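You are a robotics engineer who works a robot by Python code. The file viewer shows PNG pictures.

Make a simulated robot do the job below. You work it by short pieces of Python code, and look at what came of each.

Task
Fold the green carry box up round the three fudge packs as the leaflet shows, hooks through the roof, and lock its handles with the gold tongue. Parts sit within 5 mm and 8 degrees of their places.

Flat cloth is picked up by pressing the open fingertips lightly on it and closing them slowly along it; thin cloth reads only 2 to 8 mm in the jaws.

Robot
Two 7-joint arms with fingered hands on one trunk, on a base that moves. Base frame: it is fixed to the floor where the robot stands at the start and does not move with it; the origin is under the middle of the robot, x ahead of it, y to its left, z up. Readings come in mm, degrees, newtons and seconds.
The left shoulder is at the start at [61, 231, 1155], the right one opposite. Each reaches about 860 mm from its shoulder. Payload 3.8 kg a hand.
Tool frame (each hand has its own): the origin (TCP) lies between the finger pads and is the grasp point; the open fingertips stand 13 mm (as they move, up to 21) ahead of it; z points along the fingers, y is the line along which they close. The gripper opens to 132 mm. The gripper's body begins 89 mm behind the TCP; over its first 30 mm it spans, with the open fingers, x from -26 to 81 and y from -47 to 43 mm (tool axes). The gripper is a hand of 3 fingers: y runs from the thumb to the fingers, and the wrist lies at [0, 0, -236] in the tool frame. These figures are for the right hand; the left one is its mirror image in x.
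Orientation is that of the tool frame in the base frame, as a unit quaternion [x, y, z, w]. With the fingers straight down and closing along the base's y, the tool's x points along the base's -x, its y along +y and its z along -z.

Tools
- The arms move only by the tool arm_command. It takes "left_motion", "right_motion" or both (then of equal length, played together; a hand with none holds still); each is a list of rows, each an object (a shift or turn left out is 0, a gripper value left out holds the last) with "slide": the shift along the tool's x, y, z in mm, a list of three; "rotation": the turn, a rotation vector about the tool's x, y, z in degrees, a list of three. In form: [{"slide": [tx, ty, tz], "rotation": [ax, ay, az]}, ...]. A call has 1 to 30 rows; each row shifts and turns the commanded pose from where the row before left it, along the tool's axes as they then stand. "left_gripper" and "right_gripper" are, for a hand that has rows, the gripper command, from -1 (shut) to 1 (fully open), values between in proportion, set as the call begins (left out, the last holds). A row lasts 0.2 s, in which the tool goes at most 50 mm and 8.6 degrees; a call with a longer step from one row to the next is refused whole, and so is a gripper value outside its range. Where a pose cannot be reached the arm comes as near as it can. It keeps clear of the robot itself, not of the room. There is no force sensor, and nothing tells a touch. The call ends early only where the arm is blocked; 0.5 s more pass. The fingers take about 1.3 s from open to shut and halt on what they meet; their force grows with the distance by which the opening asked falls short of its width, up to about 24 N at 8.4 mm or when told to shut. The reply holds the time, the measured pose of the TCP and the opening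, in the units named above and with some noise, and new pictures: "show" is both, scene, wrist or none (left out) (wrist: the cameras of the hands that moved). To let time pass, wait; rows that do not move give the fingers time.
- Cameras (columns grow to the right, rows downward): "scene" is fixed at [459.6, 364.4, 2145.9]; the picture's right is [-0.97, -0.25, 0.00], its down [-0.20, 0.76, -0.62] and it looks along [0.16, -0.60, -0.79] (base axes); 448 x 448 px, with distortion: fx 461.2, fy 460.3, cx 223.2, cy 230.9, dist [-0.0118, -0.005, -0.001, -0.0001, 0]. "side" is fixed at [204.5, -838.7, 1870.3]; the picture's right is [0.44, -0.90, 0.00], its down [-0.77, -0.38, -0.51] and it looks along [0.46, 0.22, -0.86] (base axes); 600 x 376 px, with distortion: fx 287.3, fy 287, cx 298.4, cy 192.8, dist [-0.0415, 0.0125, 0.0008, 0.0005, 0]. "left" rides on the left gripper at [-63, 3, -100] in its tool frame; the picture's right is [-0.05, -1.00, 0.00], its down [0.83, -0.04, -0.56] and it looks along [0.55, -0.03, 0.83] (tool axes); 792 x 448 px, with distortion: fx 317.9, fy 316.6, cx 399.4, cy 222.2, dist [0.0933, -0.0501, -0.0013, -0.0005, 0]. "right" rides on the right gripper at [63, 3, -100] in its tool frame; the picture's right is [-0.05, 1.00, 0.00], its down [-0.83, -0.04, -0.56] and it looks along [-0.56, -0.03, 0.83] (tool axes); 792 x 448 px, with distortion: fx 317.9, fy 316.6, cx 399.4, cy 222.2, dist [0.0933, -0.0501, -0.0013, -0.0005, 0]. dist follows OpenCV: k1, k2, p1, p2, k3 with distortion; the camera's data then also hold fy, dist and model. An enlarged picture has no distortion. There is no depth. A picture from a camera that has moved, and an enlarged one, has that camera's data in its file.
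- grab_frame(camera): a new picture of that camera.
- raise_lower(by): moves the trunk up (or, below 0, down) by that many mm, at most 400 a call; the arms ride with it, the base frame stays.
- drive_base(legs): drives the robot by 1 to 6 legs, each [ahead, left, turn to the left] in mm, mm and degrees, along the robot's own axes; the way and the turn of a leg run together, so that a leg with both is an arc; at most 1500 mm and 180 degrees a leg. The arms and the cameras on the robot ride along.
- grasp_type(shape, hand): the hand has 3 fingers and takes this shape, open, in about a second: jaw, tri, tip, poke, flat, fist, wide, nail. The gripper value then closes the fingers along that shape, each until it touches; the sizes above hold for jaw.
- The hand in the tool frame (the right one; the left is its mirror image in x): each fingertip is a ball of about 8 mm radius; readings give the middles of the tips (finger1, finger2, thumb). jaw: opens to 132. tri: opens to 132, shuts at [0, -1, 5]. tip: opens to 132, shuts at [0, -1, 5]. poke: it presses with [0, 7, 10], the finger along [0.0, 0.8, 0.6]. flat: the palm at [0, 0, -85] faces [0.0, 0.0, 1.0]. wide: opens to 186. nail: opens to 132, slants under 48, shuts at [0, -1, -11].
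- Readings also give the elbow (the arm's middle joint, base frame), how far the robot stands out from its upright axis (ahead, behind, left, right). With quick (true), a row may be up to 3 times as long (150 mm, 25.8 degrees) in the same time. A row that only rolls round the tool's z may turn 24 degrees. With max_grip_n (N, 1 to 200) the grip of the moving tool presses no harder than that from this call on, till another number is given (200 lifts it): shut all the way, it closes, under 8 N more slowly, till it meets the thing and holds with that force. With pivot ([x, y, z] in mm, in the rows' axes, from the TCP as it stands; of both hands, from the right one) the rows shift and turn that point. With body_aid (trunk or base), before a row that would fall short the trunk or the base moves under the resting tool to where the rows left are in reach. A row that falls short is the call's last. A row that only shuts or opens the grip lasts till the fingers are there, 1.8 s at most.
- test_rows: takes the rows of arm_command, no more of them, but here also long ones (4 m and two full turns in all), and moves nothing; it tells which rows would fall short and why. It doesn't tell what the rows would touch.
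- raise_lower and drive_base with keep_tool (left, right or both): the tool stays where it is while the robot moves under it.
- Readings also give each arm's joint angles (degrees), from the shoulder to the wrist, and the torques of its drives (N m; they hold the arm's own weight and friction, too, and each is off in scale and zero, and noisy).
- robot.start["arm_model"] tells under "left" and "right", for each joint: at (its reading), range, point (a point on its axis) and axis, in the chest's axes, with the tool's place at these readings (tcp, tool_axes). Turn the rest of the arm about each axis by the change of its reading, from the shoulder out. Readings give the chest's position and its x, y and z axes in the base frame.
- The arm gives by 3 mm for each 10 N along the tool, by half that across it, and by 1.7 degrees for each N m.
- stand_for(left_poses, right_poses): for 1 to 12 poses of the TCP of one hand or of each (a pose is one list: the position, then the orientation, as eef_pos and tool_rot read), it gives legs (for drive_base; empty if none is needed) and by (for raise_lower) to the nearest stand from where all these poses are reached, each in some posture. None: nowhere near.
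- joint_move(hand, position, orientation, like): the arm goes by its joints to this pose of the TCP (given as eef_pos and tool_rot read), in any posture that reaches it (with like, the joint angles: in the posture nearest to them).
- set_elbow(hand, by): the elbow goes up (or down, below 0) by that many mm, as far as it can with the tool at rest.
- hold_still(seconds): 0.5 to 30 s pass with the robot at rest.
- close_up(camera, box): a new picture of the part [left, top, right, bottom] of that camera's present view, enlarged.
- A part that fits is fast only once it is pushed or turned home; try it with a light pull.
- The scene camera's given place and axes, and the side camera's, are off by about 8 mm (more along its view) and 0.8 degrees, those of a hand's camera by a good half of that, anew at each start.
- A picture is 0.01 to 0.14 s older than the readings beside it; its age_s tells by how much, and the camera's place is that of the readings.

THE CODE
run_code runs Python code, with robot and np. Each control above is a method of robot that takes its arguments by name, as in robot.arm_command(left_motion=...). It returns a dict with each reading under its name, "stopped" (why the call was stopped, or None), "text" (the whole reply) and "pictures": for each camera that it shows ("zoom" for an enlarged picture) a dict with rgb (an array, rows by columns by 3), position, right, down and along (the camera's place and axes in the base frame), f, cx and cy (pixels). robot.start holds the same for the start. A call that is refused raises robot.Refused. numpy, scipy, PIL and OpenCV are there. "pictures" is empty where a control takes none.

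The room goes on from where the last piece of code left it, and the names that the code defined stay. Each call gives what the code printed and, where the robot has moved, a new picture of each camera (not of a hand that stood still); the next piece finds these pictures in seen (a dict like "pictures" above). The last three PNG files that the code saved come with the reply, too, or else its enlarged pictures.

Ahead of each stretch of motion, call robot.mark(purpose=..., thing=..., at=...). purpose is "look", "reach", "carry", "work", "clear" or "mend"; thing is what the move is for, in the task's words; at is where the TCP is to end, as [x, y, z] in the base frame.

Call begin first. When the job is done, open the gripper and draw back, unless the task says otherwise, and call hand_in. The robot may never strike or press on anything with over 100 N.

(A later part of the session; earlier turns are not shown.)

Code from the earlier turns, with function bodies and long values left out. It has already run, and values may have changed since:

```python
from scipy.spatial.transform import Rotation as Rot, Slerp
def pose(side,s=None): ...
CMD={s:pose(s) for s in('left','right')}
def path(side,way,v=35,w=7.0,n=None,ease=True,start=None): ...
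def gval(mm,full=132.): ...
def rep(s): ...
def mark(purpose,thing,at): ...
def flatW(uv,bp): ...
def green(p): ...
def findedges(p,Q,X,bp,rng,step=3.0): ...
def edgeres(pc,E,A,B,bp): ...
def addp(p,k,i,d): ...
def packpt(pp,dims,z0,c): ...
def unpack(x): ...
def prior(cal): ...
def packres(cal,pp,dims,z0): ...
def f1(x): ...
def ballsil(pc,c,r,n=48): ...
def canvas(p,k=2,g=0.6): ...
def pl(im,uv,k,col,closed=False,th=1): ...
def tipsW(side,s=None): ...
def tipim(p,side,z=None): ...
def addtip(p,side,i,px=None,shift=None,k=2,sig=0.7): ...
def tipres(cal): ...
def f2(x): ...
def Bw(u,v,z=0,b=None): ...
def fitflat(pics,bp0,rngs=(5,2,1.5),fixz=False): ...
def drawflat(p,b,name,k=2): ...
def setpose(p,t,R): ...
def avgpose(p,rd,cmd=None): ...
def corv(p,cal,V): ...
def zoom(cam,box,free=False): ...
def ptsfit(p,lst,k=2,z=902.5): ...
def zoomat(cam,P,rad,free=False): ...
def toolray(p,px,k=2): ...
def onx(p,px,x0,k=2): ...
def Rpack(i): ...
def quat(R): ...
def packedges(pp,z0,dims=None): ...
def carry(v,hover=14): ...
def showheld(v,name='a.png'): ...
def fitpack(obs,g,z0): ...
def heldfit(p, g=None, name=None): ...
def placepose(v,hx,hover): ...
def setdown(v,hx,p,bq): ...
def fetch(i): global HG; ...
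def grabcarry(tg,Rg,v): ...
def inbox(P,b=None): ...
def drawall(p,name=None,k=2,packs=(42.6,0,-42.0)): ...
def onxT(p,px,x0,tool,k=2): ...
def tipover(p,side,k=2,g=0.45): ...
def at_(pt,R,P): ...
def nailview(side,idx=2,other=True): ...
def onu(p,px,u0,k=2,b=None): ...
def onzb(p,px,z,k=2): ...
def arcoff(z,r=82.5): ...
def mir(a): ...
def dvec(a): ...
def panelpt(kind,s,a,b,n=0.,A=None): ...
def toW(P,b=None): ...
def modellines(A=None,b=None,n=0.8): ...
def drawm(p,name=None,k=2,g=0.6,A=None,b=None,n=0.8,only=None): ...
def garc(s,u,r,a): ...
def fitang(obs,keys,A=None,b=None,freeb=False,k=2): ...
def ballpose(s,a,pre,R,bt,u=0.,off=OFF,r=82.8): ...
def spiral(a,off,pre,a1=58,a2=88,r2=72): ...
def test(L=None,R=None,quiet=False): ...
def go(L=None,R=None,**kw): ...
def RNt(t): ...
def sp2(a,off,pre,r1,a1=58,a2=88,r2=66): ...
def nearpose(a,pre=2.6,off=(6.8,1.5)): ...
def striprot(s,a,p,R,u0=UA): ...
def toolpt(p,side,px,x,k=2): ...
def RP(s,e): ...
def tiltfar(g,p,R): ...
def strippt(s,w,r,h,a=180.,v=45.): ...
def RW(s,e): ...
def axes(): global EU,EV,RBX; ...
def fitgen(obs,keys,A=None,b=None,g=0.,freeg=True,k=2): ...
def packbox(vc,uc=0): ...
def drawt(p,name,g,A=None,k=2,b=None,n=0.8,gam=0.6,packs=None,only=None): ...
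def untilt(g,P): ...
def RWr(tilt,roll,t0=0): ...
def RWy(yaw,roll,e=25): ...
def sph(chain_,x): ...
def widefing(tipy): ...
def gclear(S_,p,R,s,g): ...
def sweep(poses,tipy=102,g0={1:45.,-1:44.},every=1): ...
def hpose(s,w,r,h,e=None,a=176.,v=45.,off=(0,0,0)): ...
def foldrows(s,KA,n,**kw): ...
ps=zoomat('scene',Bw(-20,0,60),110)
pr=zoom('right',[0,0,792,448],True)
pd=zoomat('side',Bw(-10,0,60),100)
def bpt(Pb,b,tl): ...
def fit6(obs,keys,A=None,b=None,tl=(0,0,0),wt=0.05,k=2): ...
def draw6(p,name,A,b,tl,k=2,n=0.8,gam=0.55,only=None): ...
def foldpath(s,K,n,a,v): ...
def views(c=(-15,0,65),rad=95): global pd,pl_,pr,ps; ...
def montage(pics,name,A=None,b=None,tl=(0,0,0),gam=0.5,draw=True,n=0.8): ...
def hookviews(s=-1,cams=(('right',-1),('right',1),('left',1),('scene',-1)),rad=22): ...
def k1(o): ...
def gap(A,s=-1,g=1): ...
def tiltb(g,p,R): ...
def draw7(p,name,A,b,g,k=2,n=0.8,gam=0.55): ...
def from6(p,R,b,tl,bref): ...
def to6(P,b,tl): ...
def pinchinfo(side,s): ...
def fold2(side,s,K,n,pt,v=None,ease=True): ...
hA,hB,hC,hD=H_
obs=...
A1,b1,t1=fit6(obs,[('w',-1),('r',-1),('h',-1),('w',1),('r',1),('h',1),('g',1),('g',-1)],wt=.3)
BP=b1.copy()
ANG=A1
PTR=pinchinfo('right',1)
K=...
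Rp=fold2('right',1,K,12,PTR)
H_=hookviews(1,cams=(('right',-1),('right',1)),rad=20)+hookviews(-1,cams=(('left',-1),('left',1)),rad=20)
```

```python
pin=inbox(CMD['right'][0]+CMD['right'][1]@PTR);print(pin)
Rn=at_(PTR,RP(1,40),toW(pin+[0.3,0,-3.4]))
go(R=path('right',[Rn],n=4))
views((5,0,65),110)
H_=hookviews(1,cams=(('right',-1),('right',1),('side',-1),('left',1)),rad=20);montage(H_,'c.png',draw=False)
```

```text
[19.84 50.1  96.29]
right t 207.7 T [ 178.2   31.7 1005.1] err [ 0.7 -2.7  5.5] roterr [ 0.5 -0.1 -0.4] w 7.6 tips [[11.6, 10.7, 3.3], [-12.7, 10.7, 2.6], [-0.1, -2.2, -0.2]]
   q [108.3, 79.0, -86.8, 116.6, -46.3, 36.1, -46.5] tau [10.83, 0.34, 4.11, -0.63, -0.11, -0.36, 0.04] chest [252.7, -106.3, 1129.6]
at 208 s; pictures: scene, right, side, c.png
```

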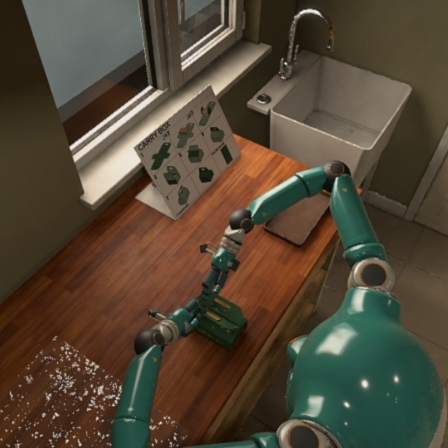

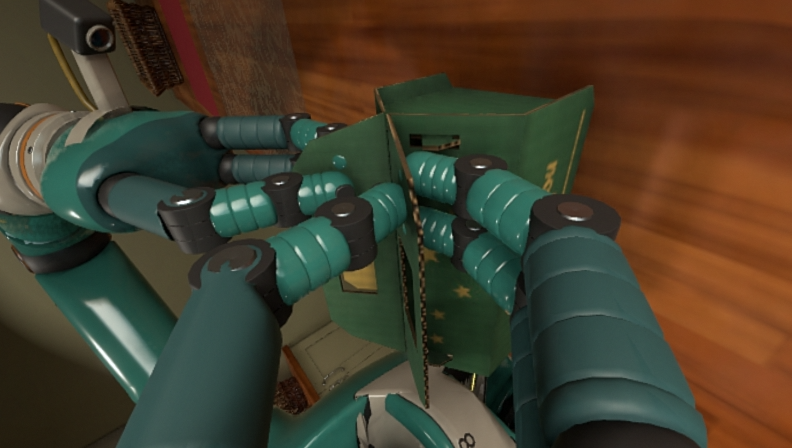

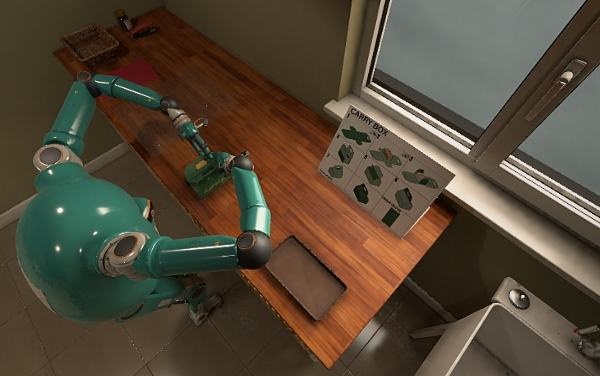

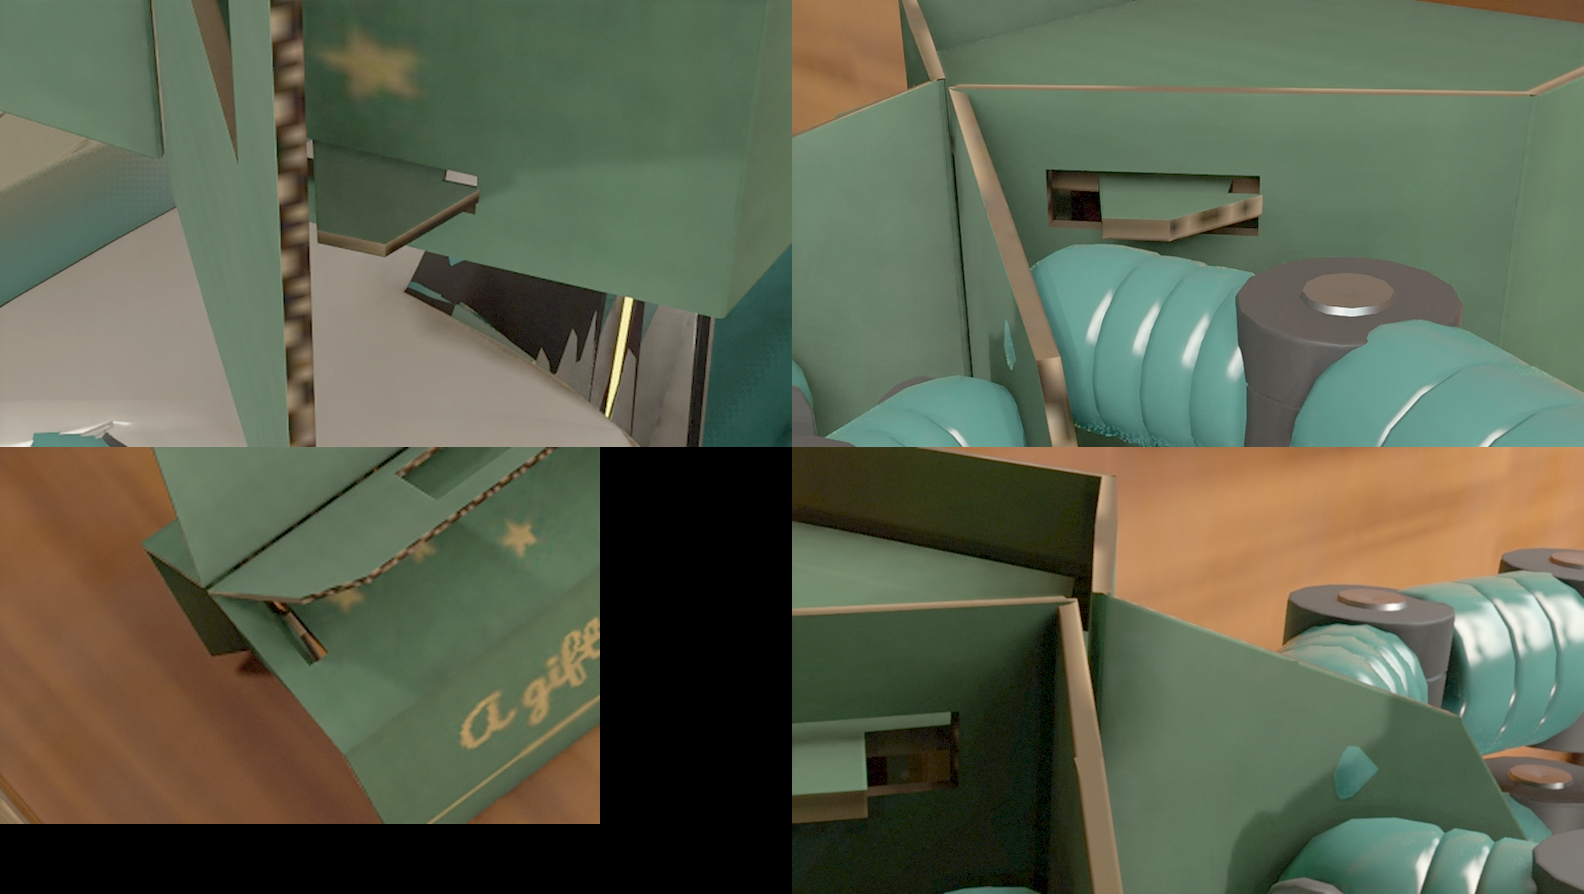

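```python
hA,hB,hC,hD=H_
obs=k1([(hA,(475,213),'roof',1,124.3,-70.7,-.8),(hA,(477,174),'roof',1,124.3,-65.4,-.8),(hA,(727,317),'wall',1,103.3,-77.8,-.8),(hA,(480,189),'gable',-1,28.3,140.2,.8),(hA,(386,243),'gable',-1,26.4,150.5,.8),(hA,(318,232),'gable',-1,21.5,153.9,.8),(hA,(161,155),'roof',-1,153,-77.8,.8),
(hB,(255,169),'roof',1,144.3,70.7,-.8),(hB,(468,176),'roof',1,124.3,70.7,-.8),(hB,(465,236),'roof',1,124.3,65.4,-.8),(hB,(256,226),'roof',1,144.3,65.4,-.8),(hB,(738,96),'wall',1,103.3,77.8,-.8),(hB,(172,92),'roof',1,153,77.8,-.8),(hB,(150,80),'roof',-1,153,77.8,.8),(hB,(311,219),'gable',1,21.5,153.9,-.8),(hB,(378,221),'gable',1,26.4,150.5,-.8),(hB,(471,195),'gable',1,28.3,140.2,-.8),(hB,(257,358),'handle',1,187.4,65.9,0),
(hC,(211,146),'roof',1,153,-77.8,0),(hC,(341,304),'wall',1,103.3,-77.8,-.8),(hC,(146,102),'wall',-1,103.3,-77.8,-.8),(hC,(312,217),'roof',1,124.3,-70.7,-.8),(hC,(215,210),'wall',-1,50.5,-77.8,0),(hC,(303,153),'handle',1,199.6,-52,0),
(hD,(268,153),'roof',-1,153,77.8,-.8),(hD,(311,147),'roof',1,153,77.8,.8),(hD,(314,29),'wall',1,103.3,77.8,0),(hD,(667,268),'handle',1,187.4,65.9,.8),(hD,(167,265),'roof',-1,144.3,70.7,-.8),(hD,(74,289),'gable',1,-21.5,153.9,-.8)])
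ANG['h'][1]=28
A1,b1,t1=fit6(obs,[('w',-1),('r',-1),('w',1),('r',1),('h',1),('g',1),('g',-1)],wt=.5)
print(gap(A1,1),gap(A1,-1));ANG=A1;print(panelpt('roof',1,153,0),panelpt('roof',-1,153,0))
PTL=pinchinfo('left',-1);PTR=pinchinfo('right',1)
Z=[zoomat('right',Bw(28,68,72),6),zoomat('right',Bw(28,-68,72),9),zoomat('right',Bw(0,76,86),8),zoomat('left',Bw(0,76,86),8)];montage(Z,'a.png',draw=False)
draw6(ps,'b.png',ANG,b1,t1,n=-.8)
```

```text
{('w', -1): 90.6, ('r', -1): 147.7, ('w', 1): 86.8, ('r', 1): 146.5, ('h', 1): 25.7, ('g', 1): 90.4, ('g', -1): 88.7} db [ 0.4 -0.7] 0.55 tilt [-0.23 -1.05 -0.8 ]
res [ 0.2  0.1  0.8  0.1  0.3  0.2  1.2  0.5  0.5  0.7  0.7  0.2  1.1  0.8  0.4  0.4  0.5  1.1  0.7  0.9  1.2  1.1  1.5 16.4  2.1  0.9  2.4  0.7  1.1  4.7]
[[33.9, -8.1], [27.9, -8.0], [20.6, -0.4], [37.3, 4.1], [48.3, 4.9]] [[30.2, -10.9], [24.3, -10.7], [17.2, -3.0], [33.9, 1.2], [44.9, 1.8]]
[[ 4.26  0.   87.56]] [[ 0.34  0.   86.74]]
left pt [ 0.  -1.5  3.7] pinch [-19.1  45.9 100.4] cmd [-17.5  45.3 100.4] crease [ 0.3 45.  86.7] a 176.7 n -2.8 rot [56.  -0.3 -0.6]
right pt [0.  4.2 1.4] pinch [23.6 50.7 98.2] cmd [20.9 50.1 92.8] crease [ 4.3 45.  87.6] a 175.1 n 1.2 rot [50. -0.  0.]
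at 208 s; pictures: a.png, b.png
```

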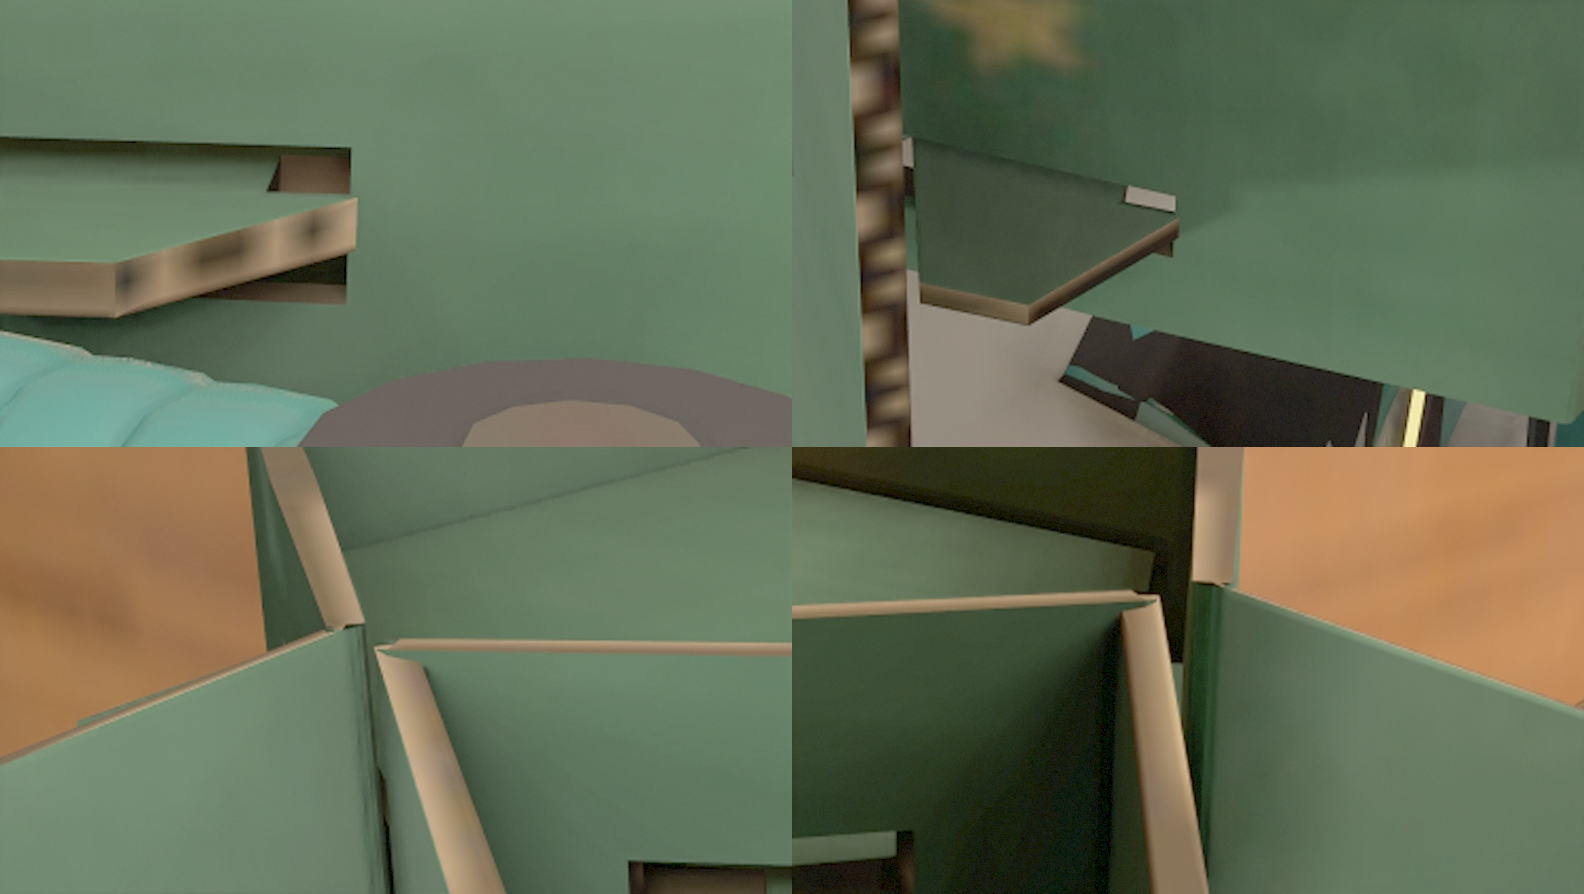

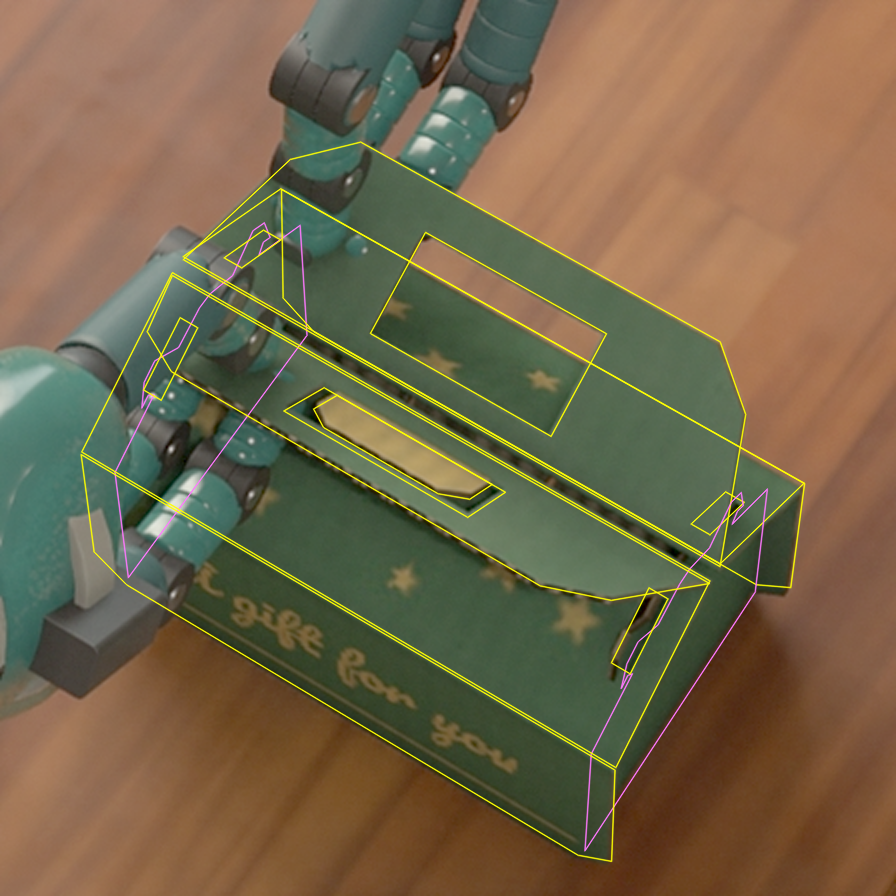

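```python
pin=inbox(CMD['right'][0]+CMD['right'][1]@PTR)
way=[at_(PTR,RP(1,39),toW(pin+[-2,0,0.2])),at_(PTR,RP(1,38),toW(pin+[-3.6,0,1.2])),at_(PTR,RP(1,37),toW(pin+[-4.2,0,3.2]))]
go(R=path('right',way,n=5))
views((5,0,65),110)
H_=hookviews(1,cams=(('right',-1),('right',1)),rad=20)+hookviews(-1,cams=(('left',-1),('left',1)),rad=20);montage(H_,'c.png',draw=False)
Z=[zoomat('right',Bw(28,68,72),6),zoomat('right',Bw(28,-68,72),9),zoomat('right',Bw(0,76,86),8),zoomat('left',Bw(0,76,86),8)];montage(Z,'a.png',draw=False);rep('left')
```

```text
right t 208.9 T [ 179.9   34.9 1005. ] err [ 2.4 -3.6  2.1] roterr [-0.  -0.1 -0.1] w 7.9 tips [[11.6, 10.7, 3.3], [-12.7, 10.7, 2.6], [0.5, -2.2, 1.2]]
   q [107.2, 79.1, -86.5, 116.7, -43.2, 34.2, -50.1] tau [11.87, 1.72, 6.13, -1.07, 0.2, -0.79, -0.01] chest [254.8, -106.0, 1128.9]
left t 208.9 T [ 173.2   76.8 1003.8] err [ 0.7  1.7 -0.1] roterr [-0.2  0.   0.1] w 0.1 tips [[-11.8, 4.3, 3.7], [11.6, 5.8, 4.8], [0.1, -8.1, 3.1]]
   q [107.9, 68.5, -86.7, 111.1, -37.8, 33.5, -56.6] tau [13.03, 3.79, 5.73, 0.04, 0.41, -0.74, -0.03] chest [254.8, -106.0, 1128.9]
at 209 s; pictures: scene, right, side, c.png, a.png
```

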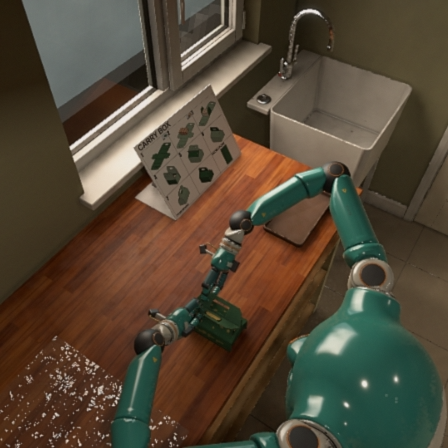

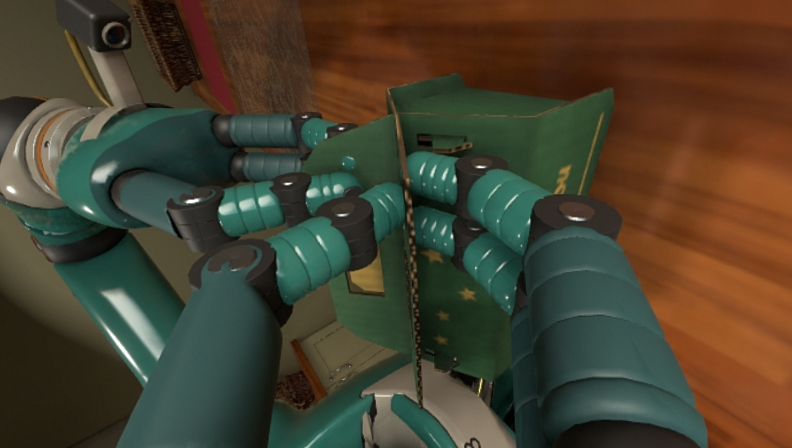

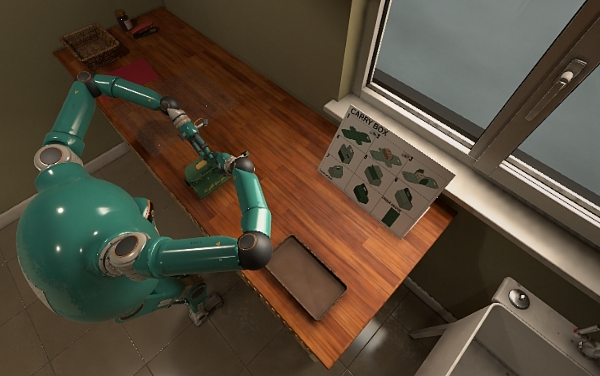

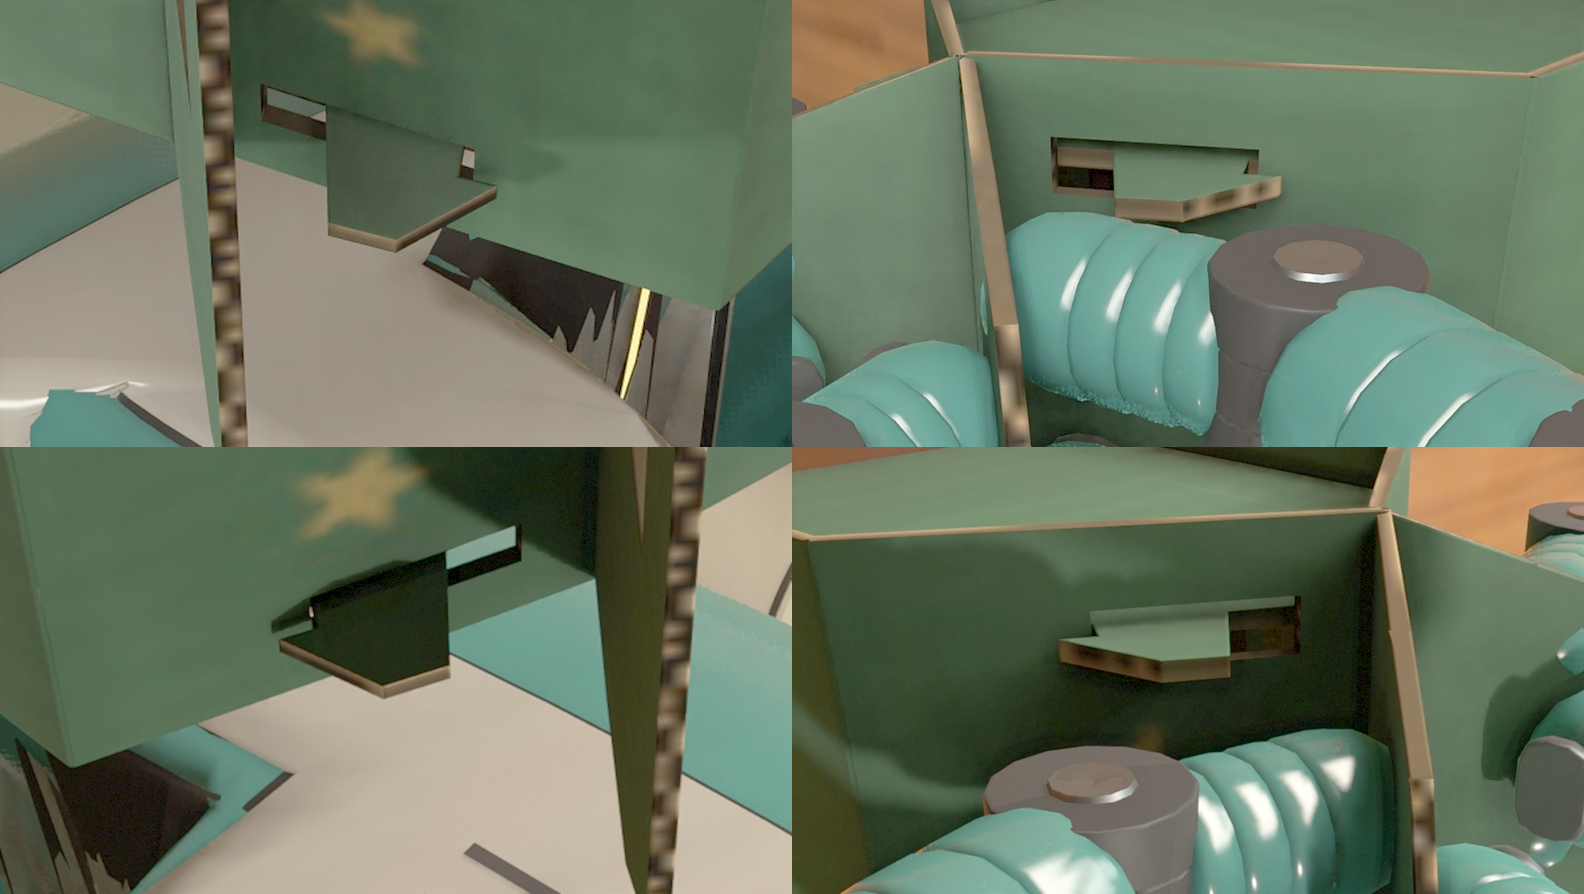

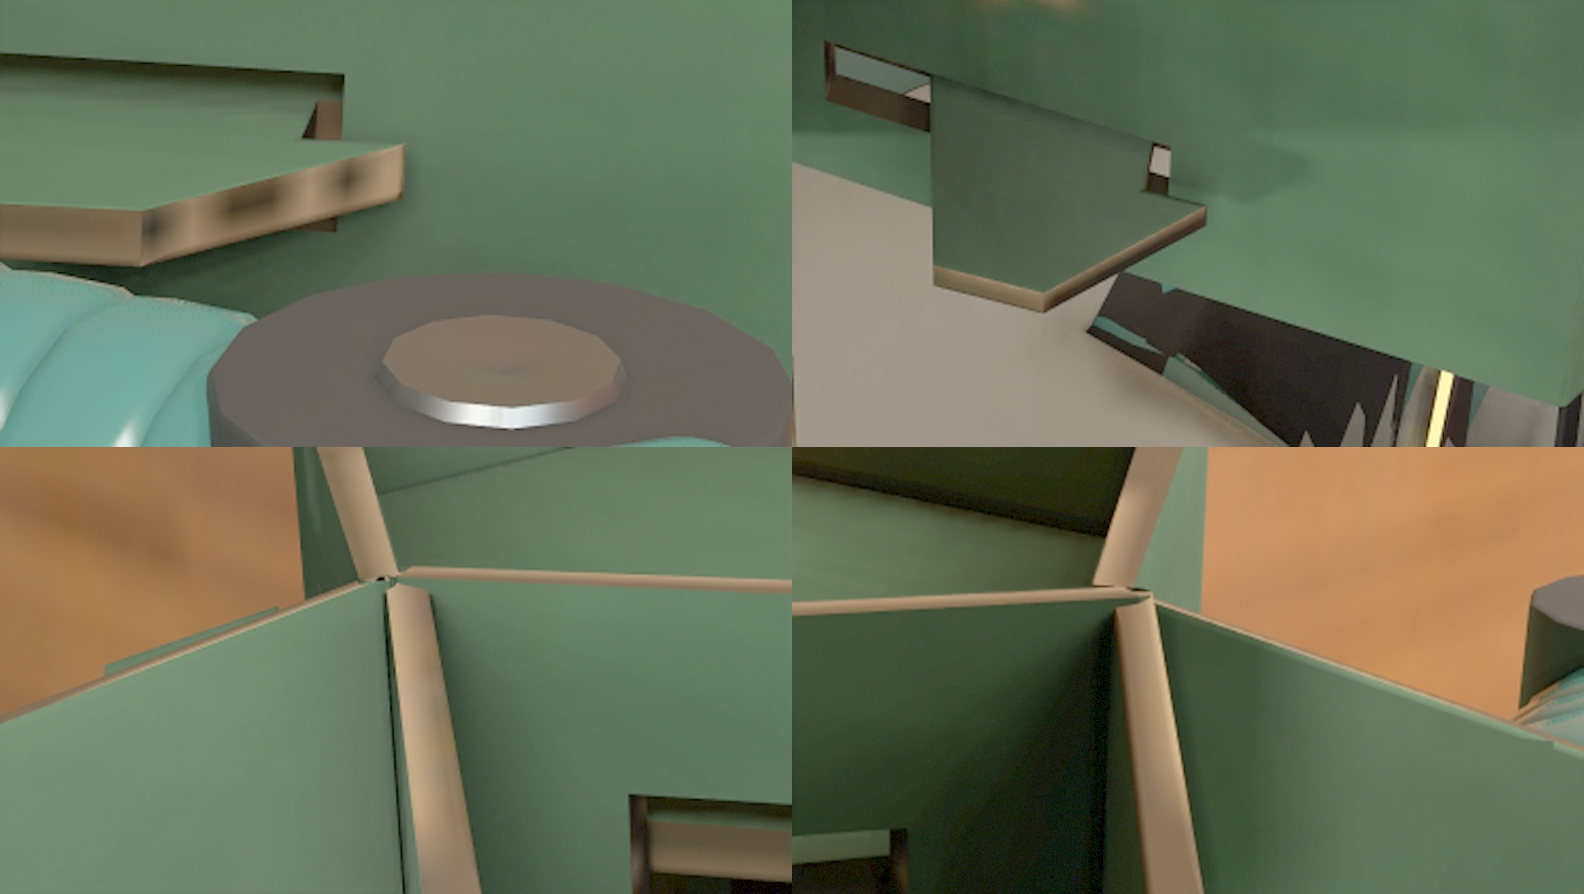

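```python
TB=np.array([0,-11.5,4.])
def relpath(side,s):
    v=inbox(pose(side)[0])[1];e0=90-np.degrees(Rot.from_matrix(RP(s,90).T@CMD[side][1]).as_rotvec()[0])
    print(side,'thumb now',inbox(tipsW(side)[2]).round(1),'opened',inbox(CMD[side][0]+CMD[side][1]@TB).round(1))
    return [at_(TB,RP(s,e),toW([s*u,v,z])) for u,z,e in((14,113,39),(13.5,123,42),(14,134,45),(17,145,46),(32,160,46))]
wl=relpath('left',-1);wr=relpath('right',1)
Lp=path('left',wl,n=10);Rp=path('right',wr,n=10)
mark('clear','both handles of the green carry box',Rp[-1][0])
go(L=Lp,R=Rp,gl=gval(6),gr=gval(6))
for s_ in(1,-1): ANG['w'][s_],ANG['r'][s_],ANG['h'][s_]=90,146,90
views((0,0,75),110);draw6(pd,'a.png',ANG,BP,(0,0,0),n=-.8);draw6(pr,'b.png',ANG,BP,(0,0,0),n=-.8);draw6(pl_,'c.png',ANG,BP,(0,0,0),n=-.8)
```

```text
left thumb now [-16.   46.  106.1] opened [-11.6  45.4 108.5]
right thumb now [ 16.6  53.  103.3] opened [  5.2  50.1 107. ]
left t 211.5 T [ 170.7   97.  1056.1] err [-2.4  0.2 -1.5] roterr [-0.  -0.1  0.1] w 5.0 tips [[-12.3, 11.3, 5.2], [11.7, 10.8, 5.7], [0.6, -11.7, 4.4]]
   q [124.7, 69.5, -92.7, 108.4, -40.3, 46.3, -45.7] tau [12.85, 3.34, 5.46, -2.19, 0.3, -0.83, -0.03] chest [255.1, -105.8, 1128.4]
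right t 211.5 T [ 180.8    9.2 1055.9] err [ 0.7 -1.5 -1.7] roterr [ 0.1 -0.  -0.2] w 7.1 tips [[11.8, 10.6, 4.3], [-12.0, 10.7, 5.3], [0.3, -11.8, 3.4]]
   q [120.1, 81.5, -88.8, 114.0, -44.7, 48.0, -41.3] tau [12.38, 1.57, 6.16, -1.74, 0.21, -0.43, 0.03] chest [255.1, -105.8, 1128.4]
at 211 s; pictures: scene, right, left, side, a.png, b.png, c.png
```

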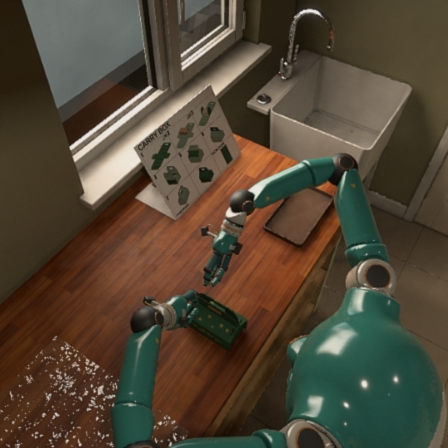

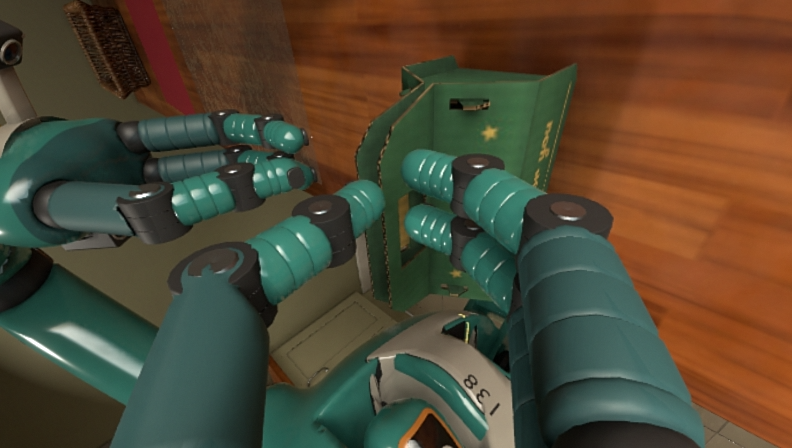

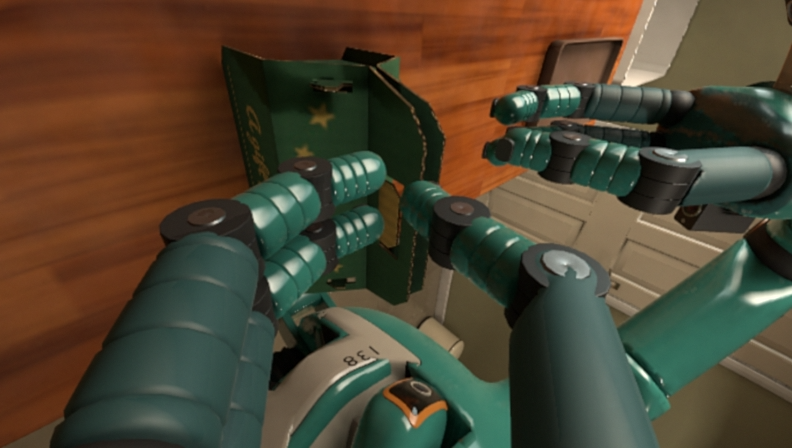

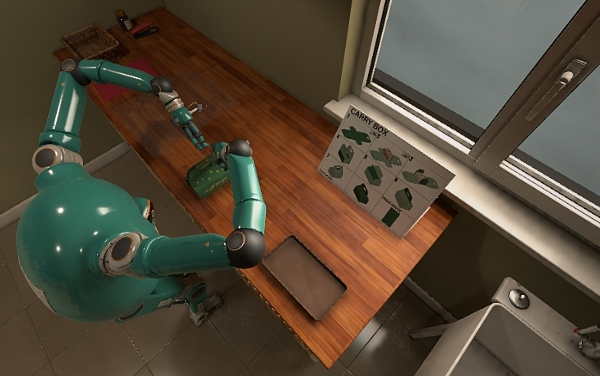

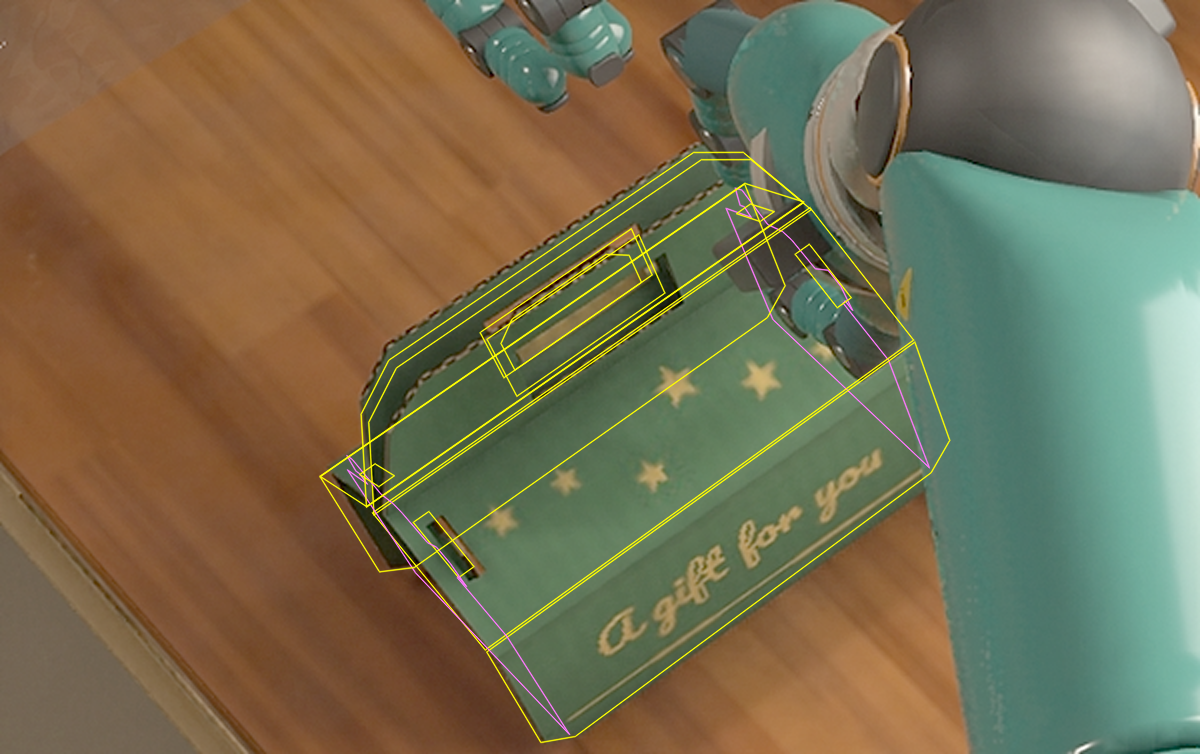

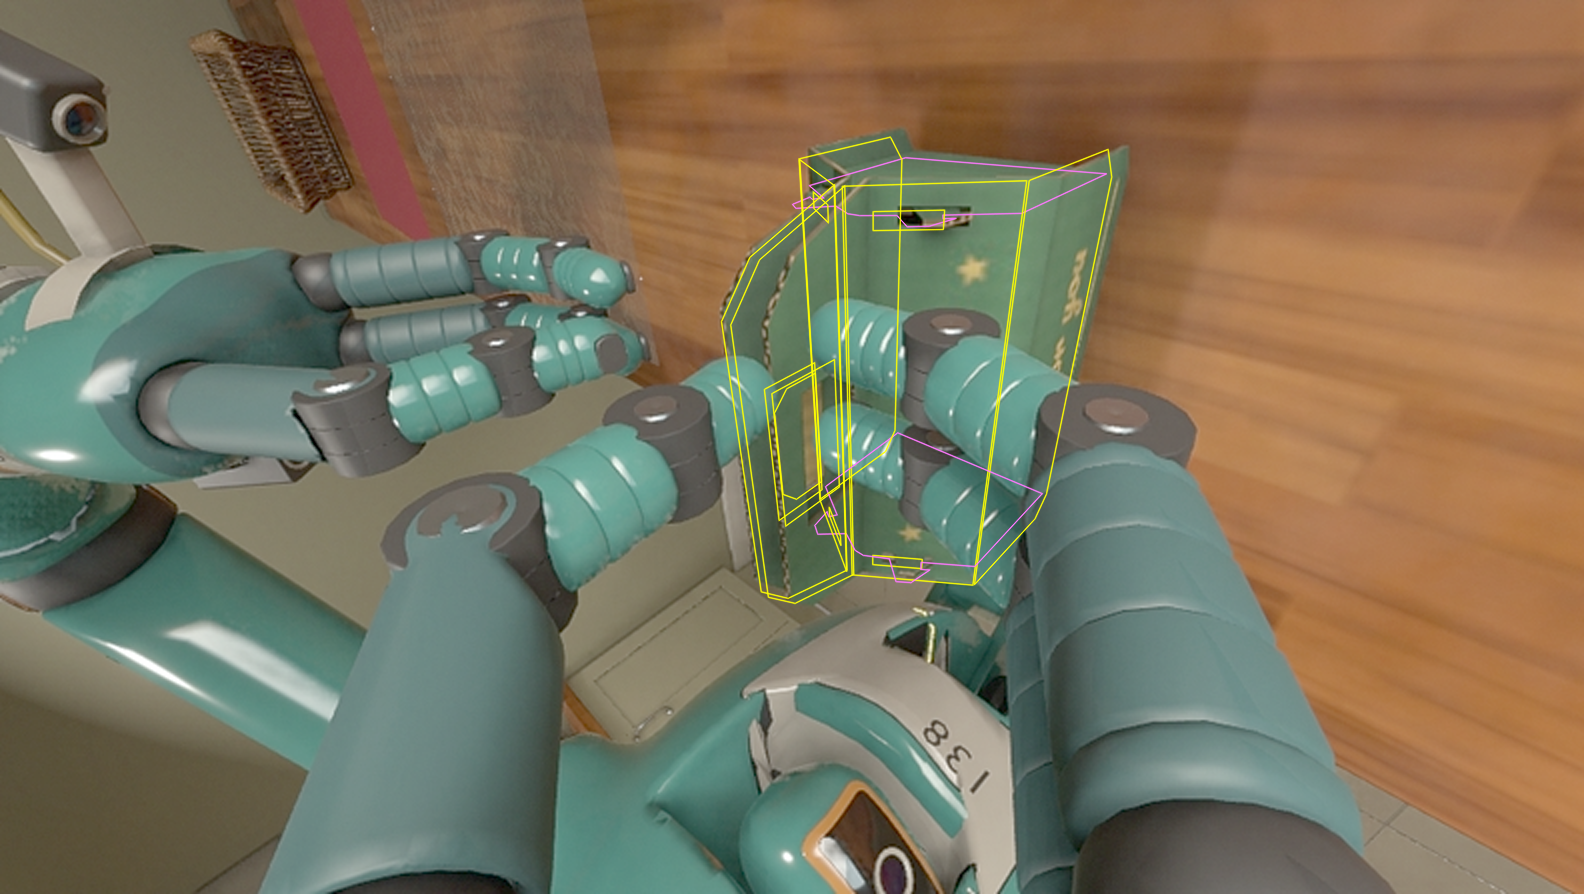

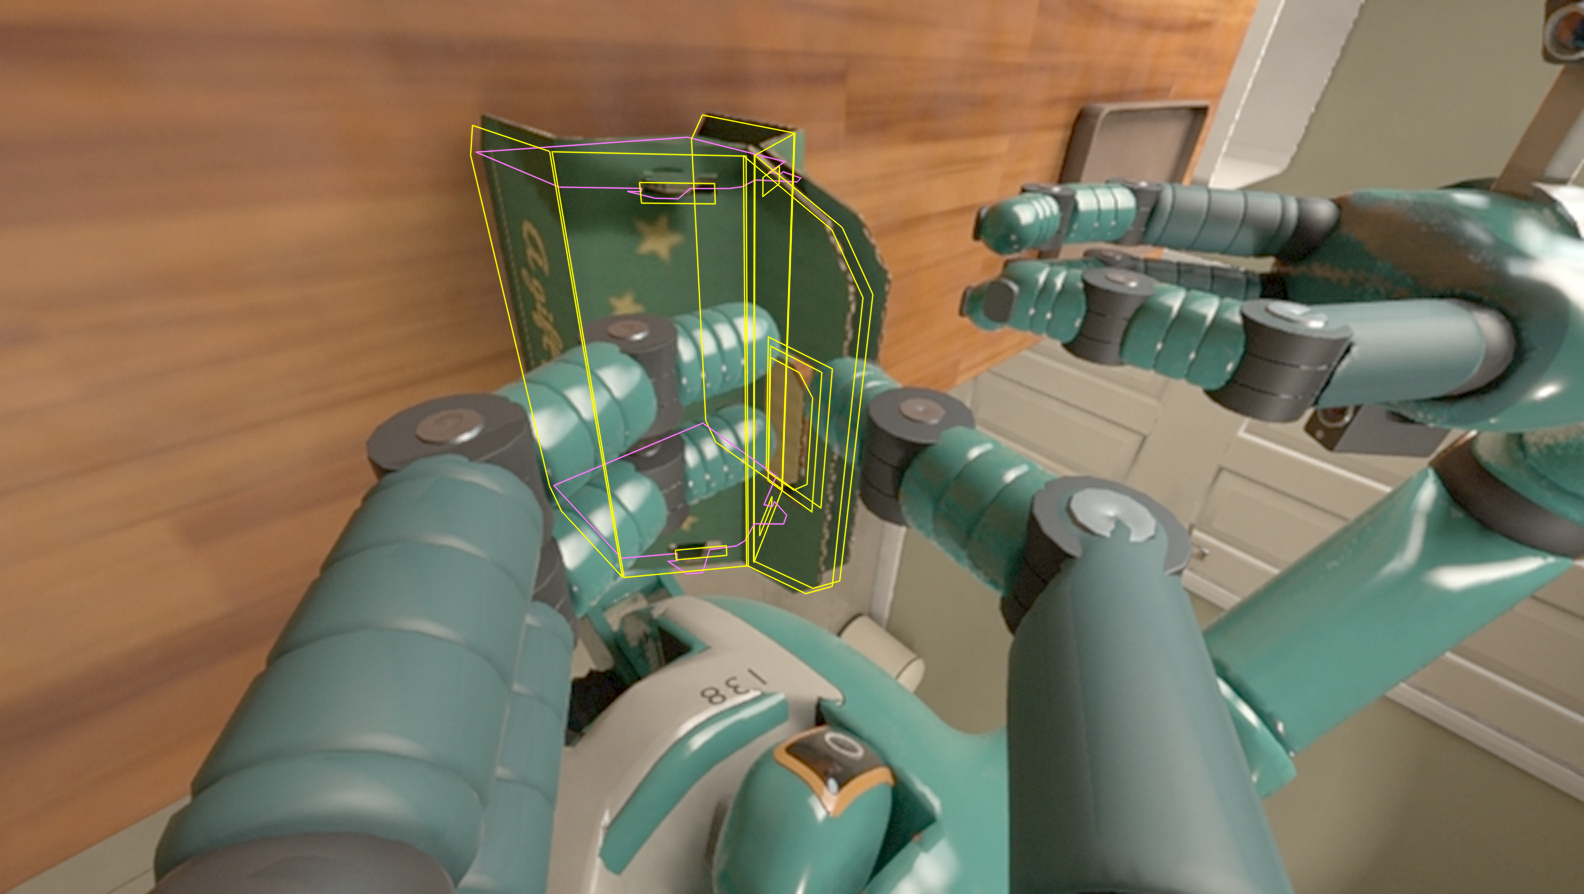

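```python
import inspect
views((0,0,85),95)
montage([ps,pd,pr,pl_],'a.png',draw=False,gam=0.6)
hv=[zoomat(c,Bw(s*22,g*68,78),r) for c,s,g,r in (('right',1,1,25),('right',1,-1,25),('left',-1,1,25),('left',-1,-1,25))]
montage([h for h in hv if h is not None],'b.png',draw=False)
hv2=[zoomat(c,Bw(s*12,g*68,80),r) for c,s,g,r in (('scene',0,1,40),('scene',0,-1,40),('side',0,1,45),('side',0,-1,45))]
montage([h for h in hv2 if h is not None],'c.png',draw=False)
```

```text
at 211 s; pictures: a.png, b.png, c.png
```

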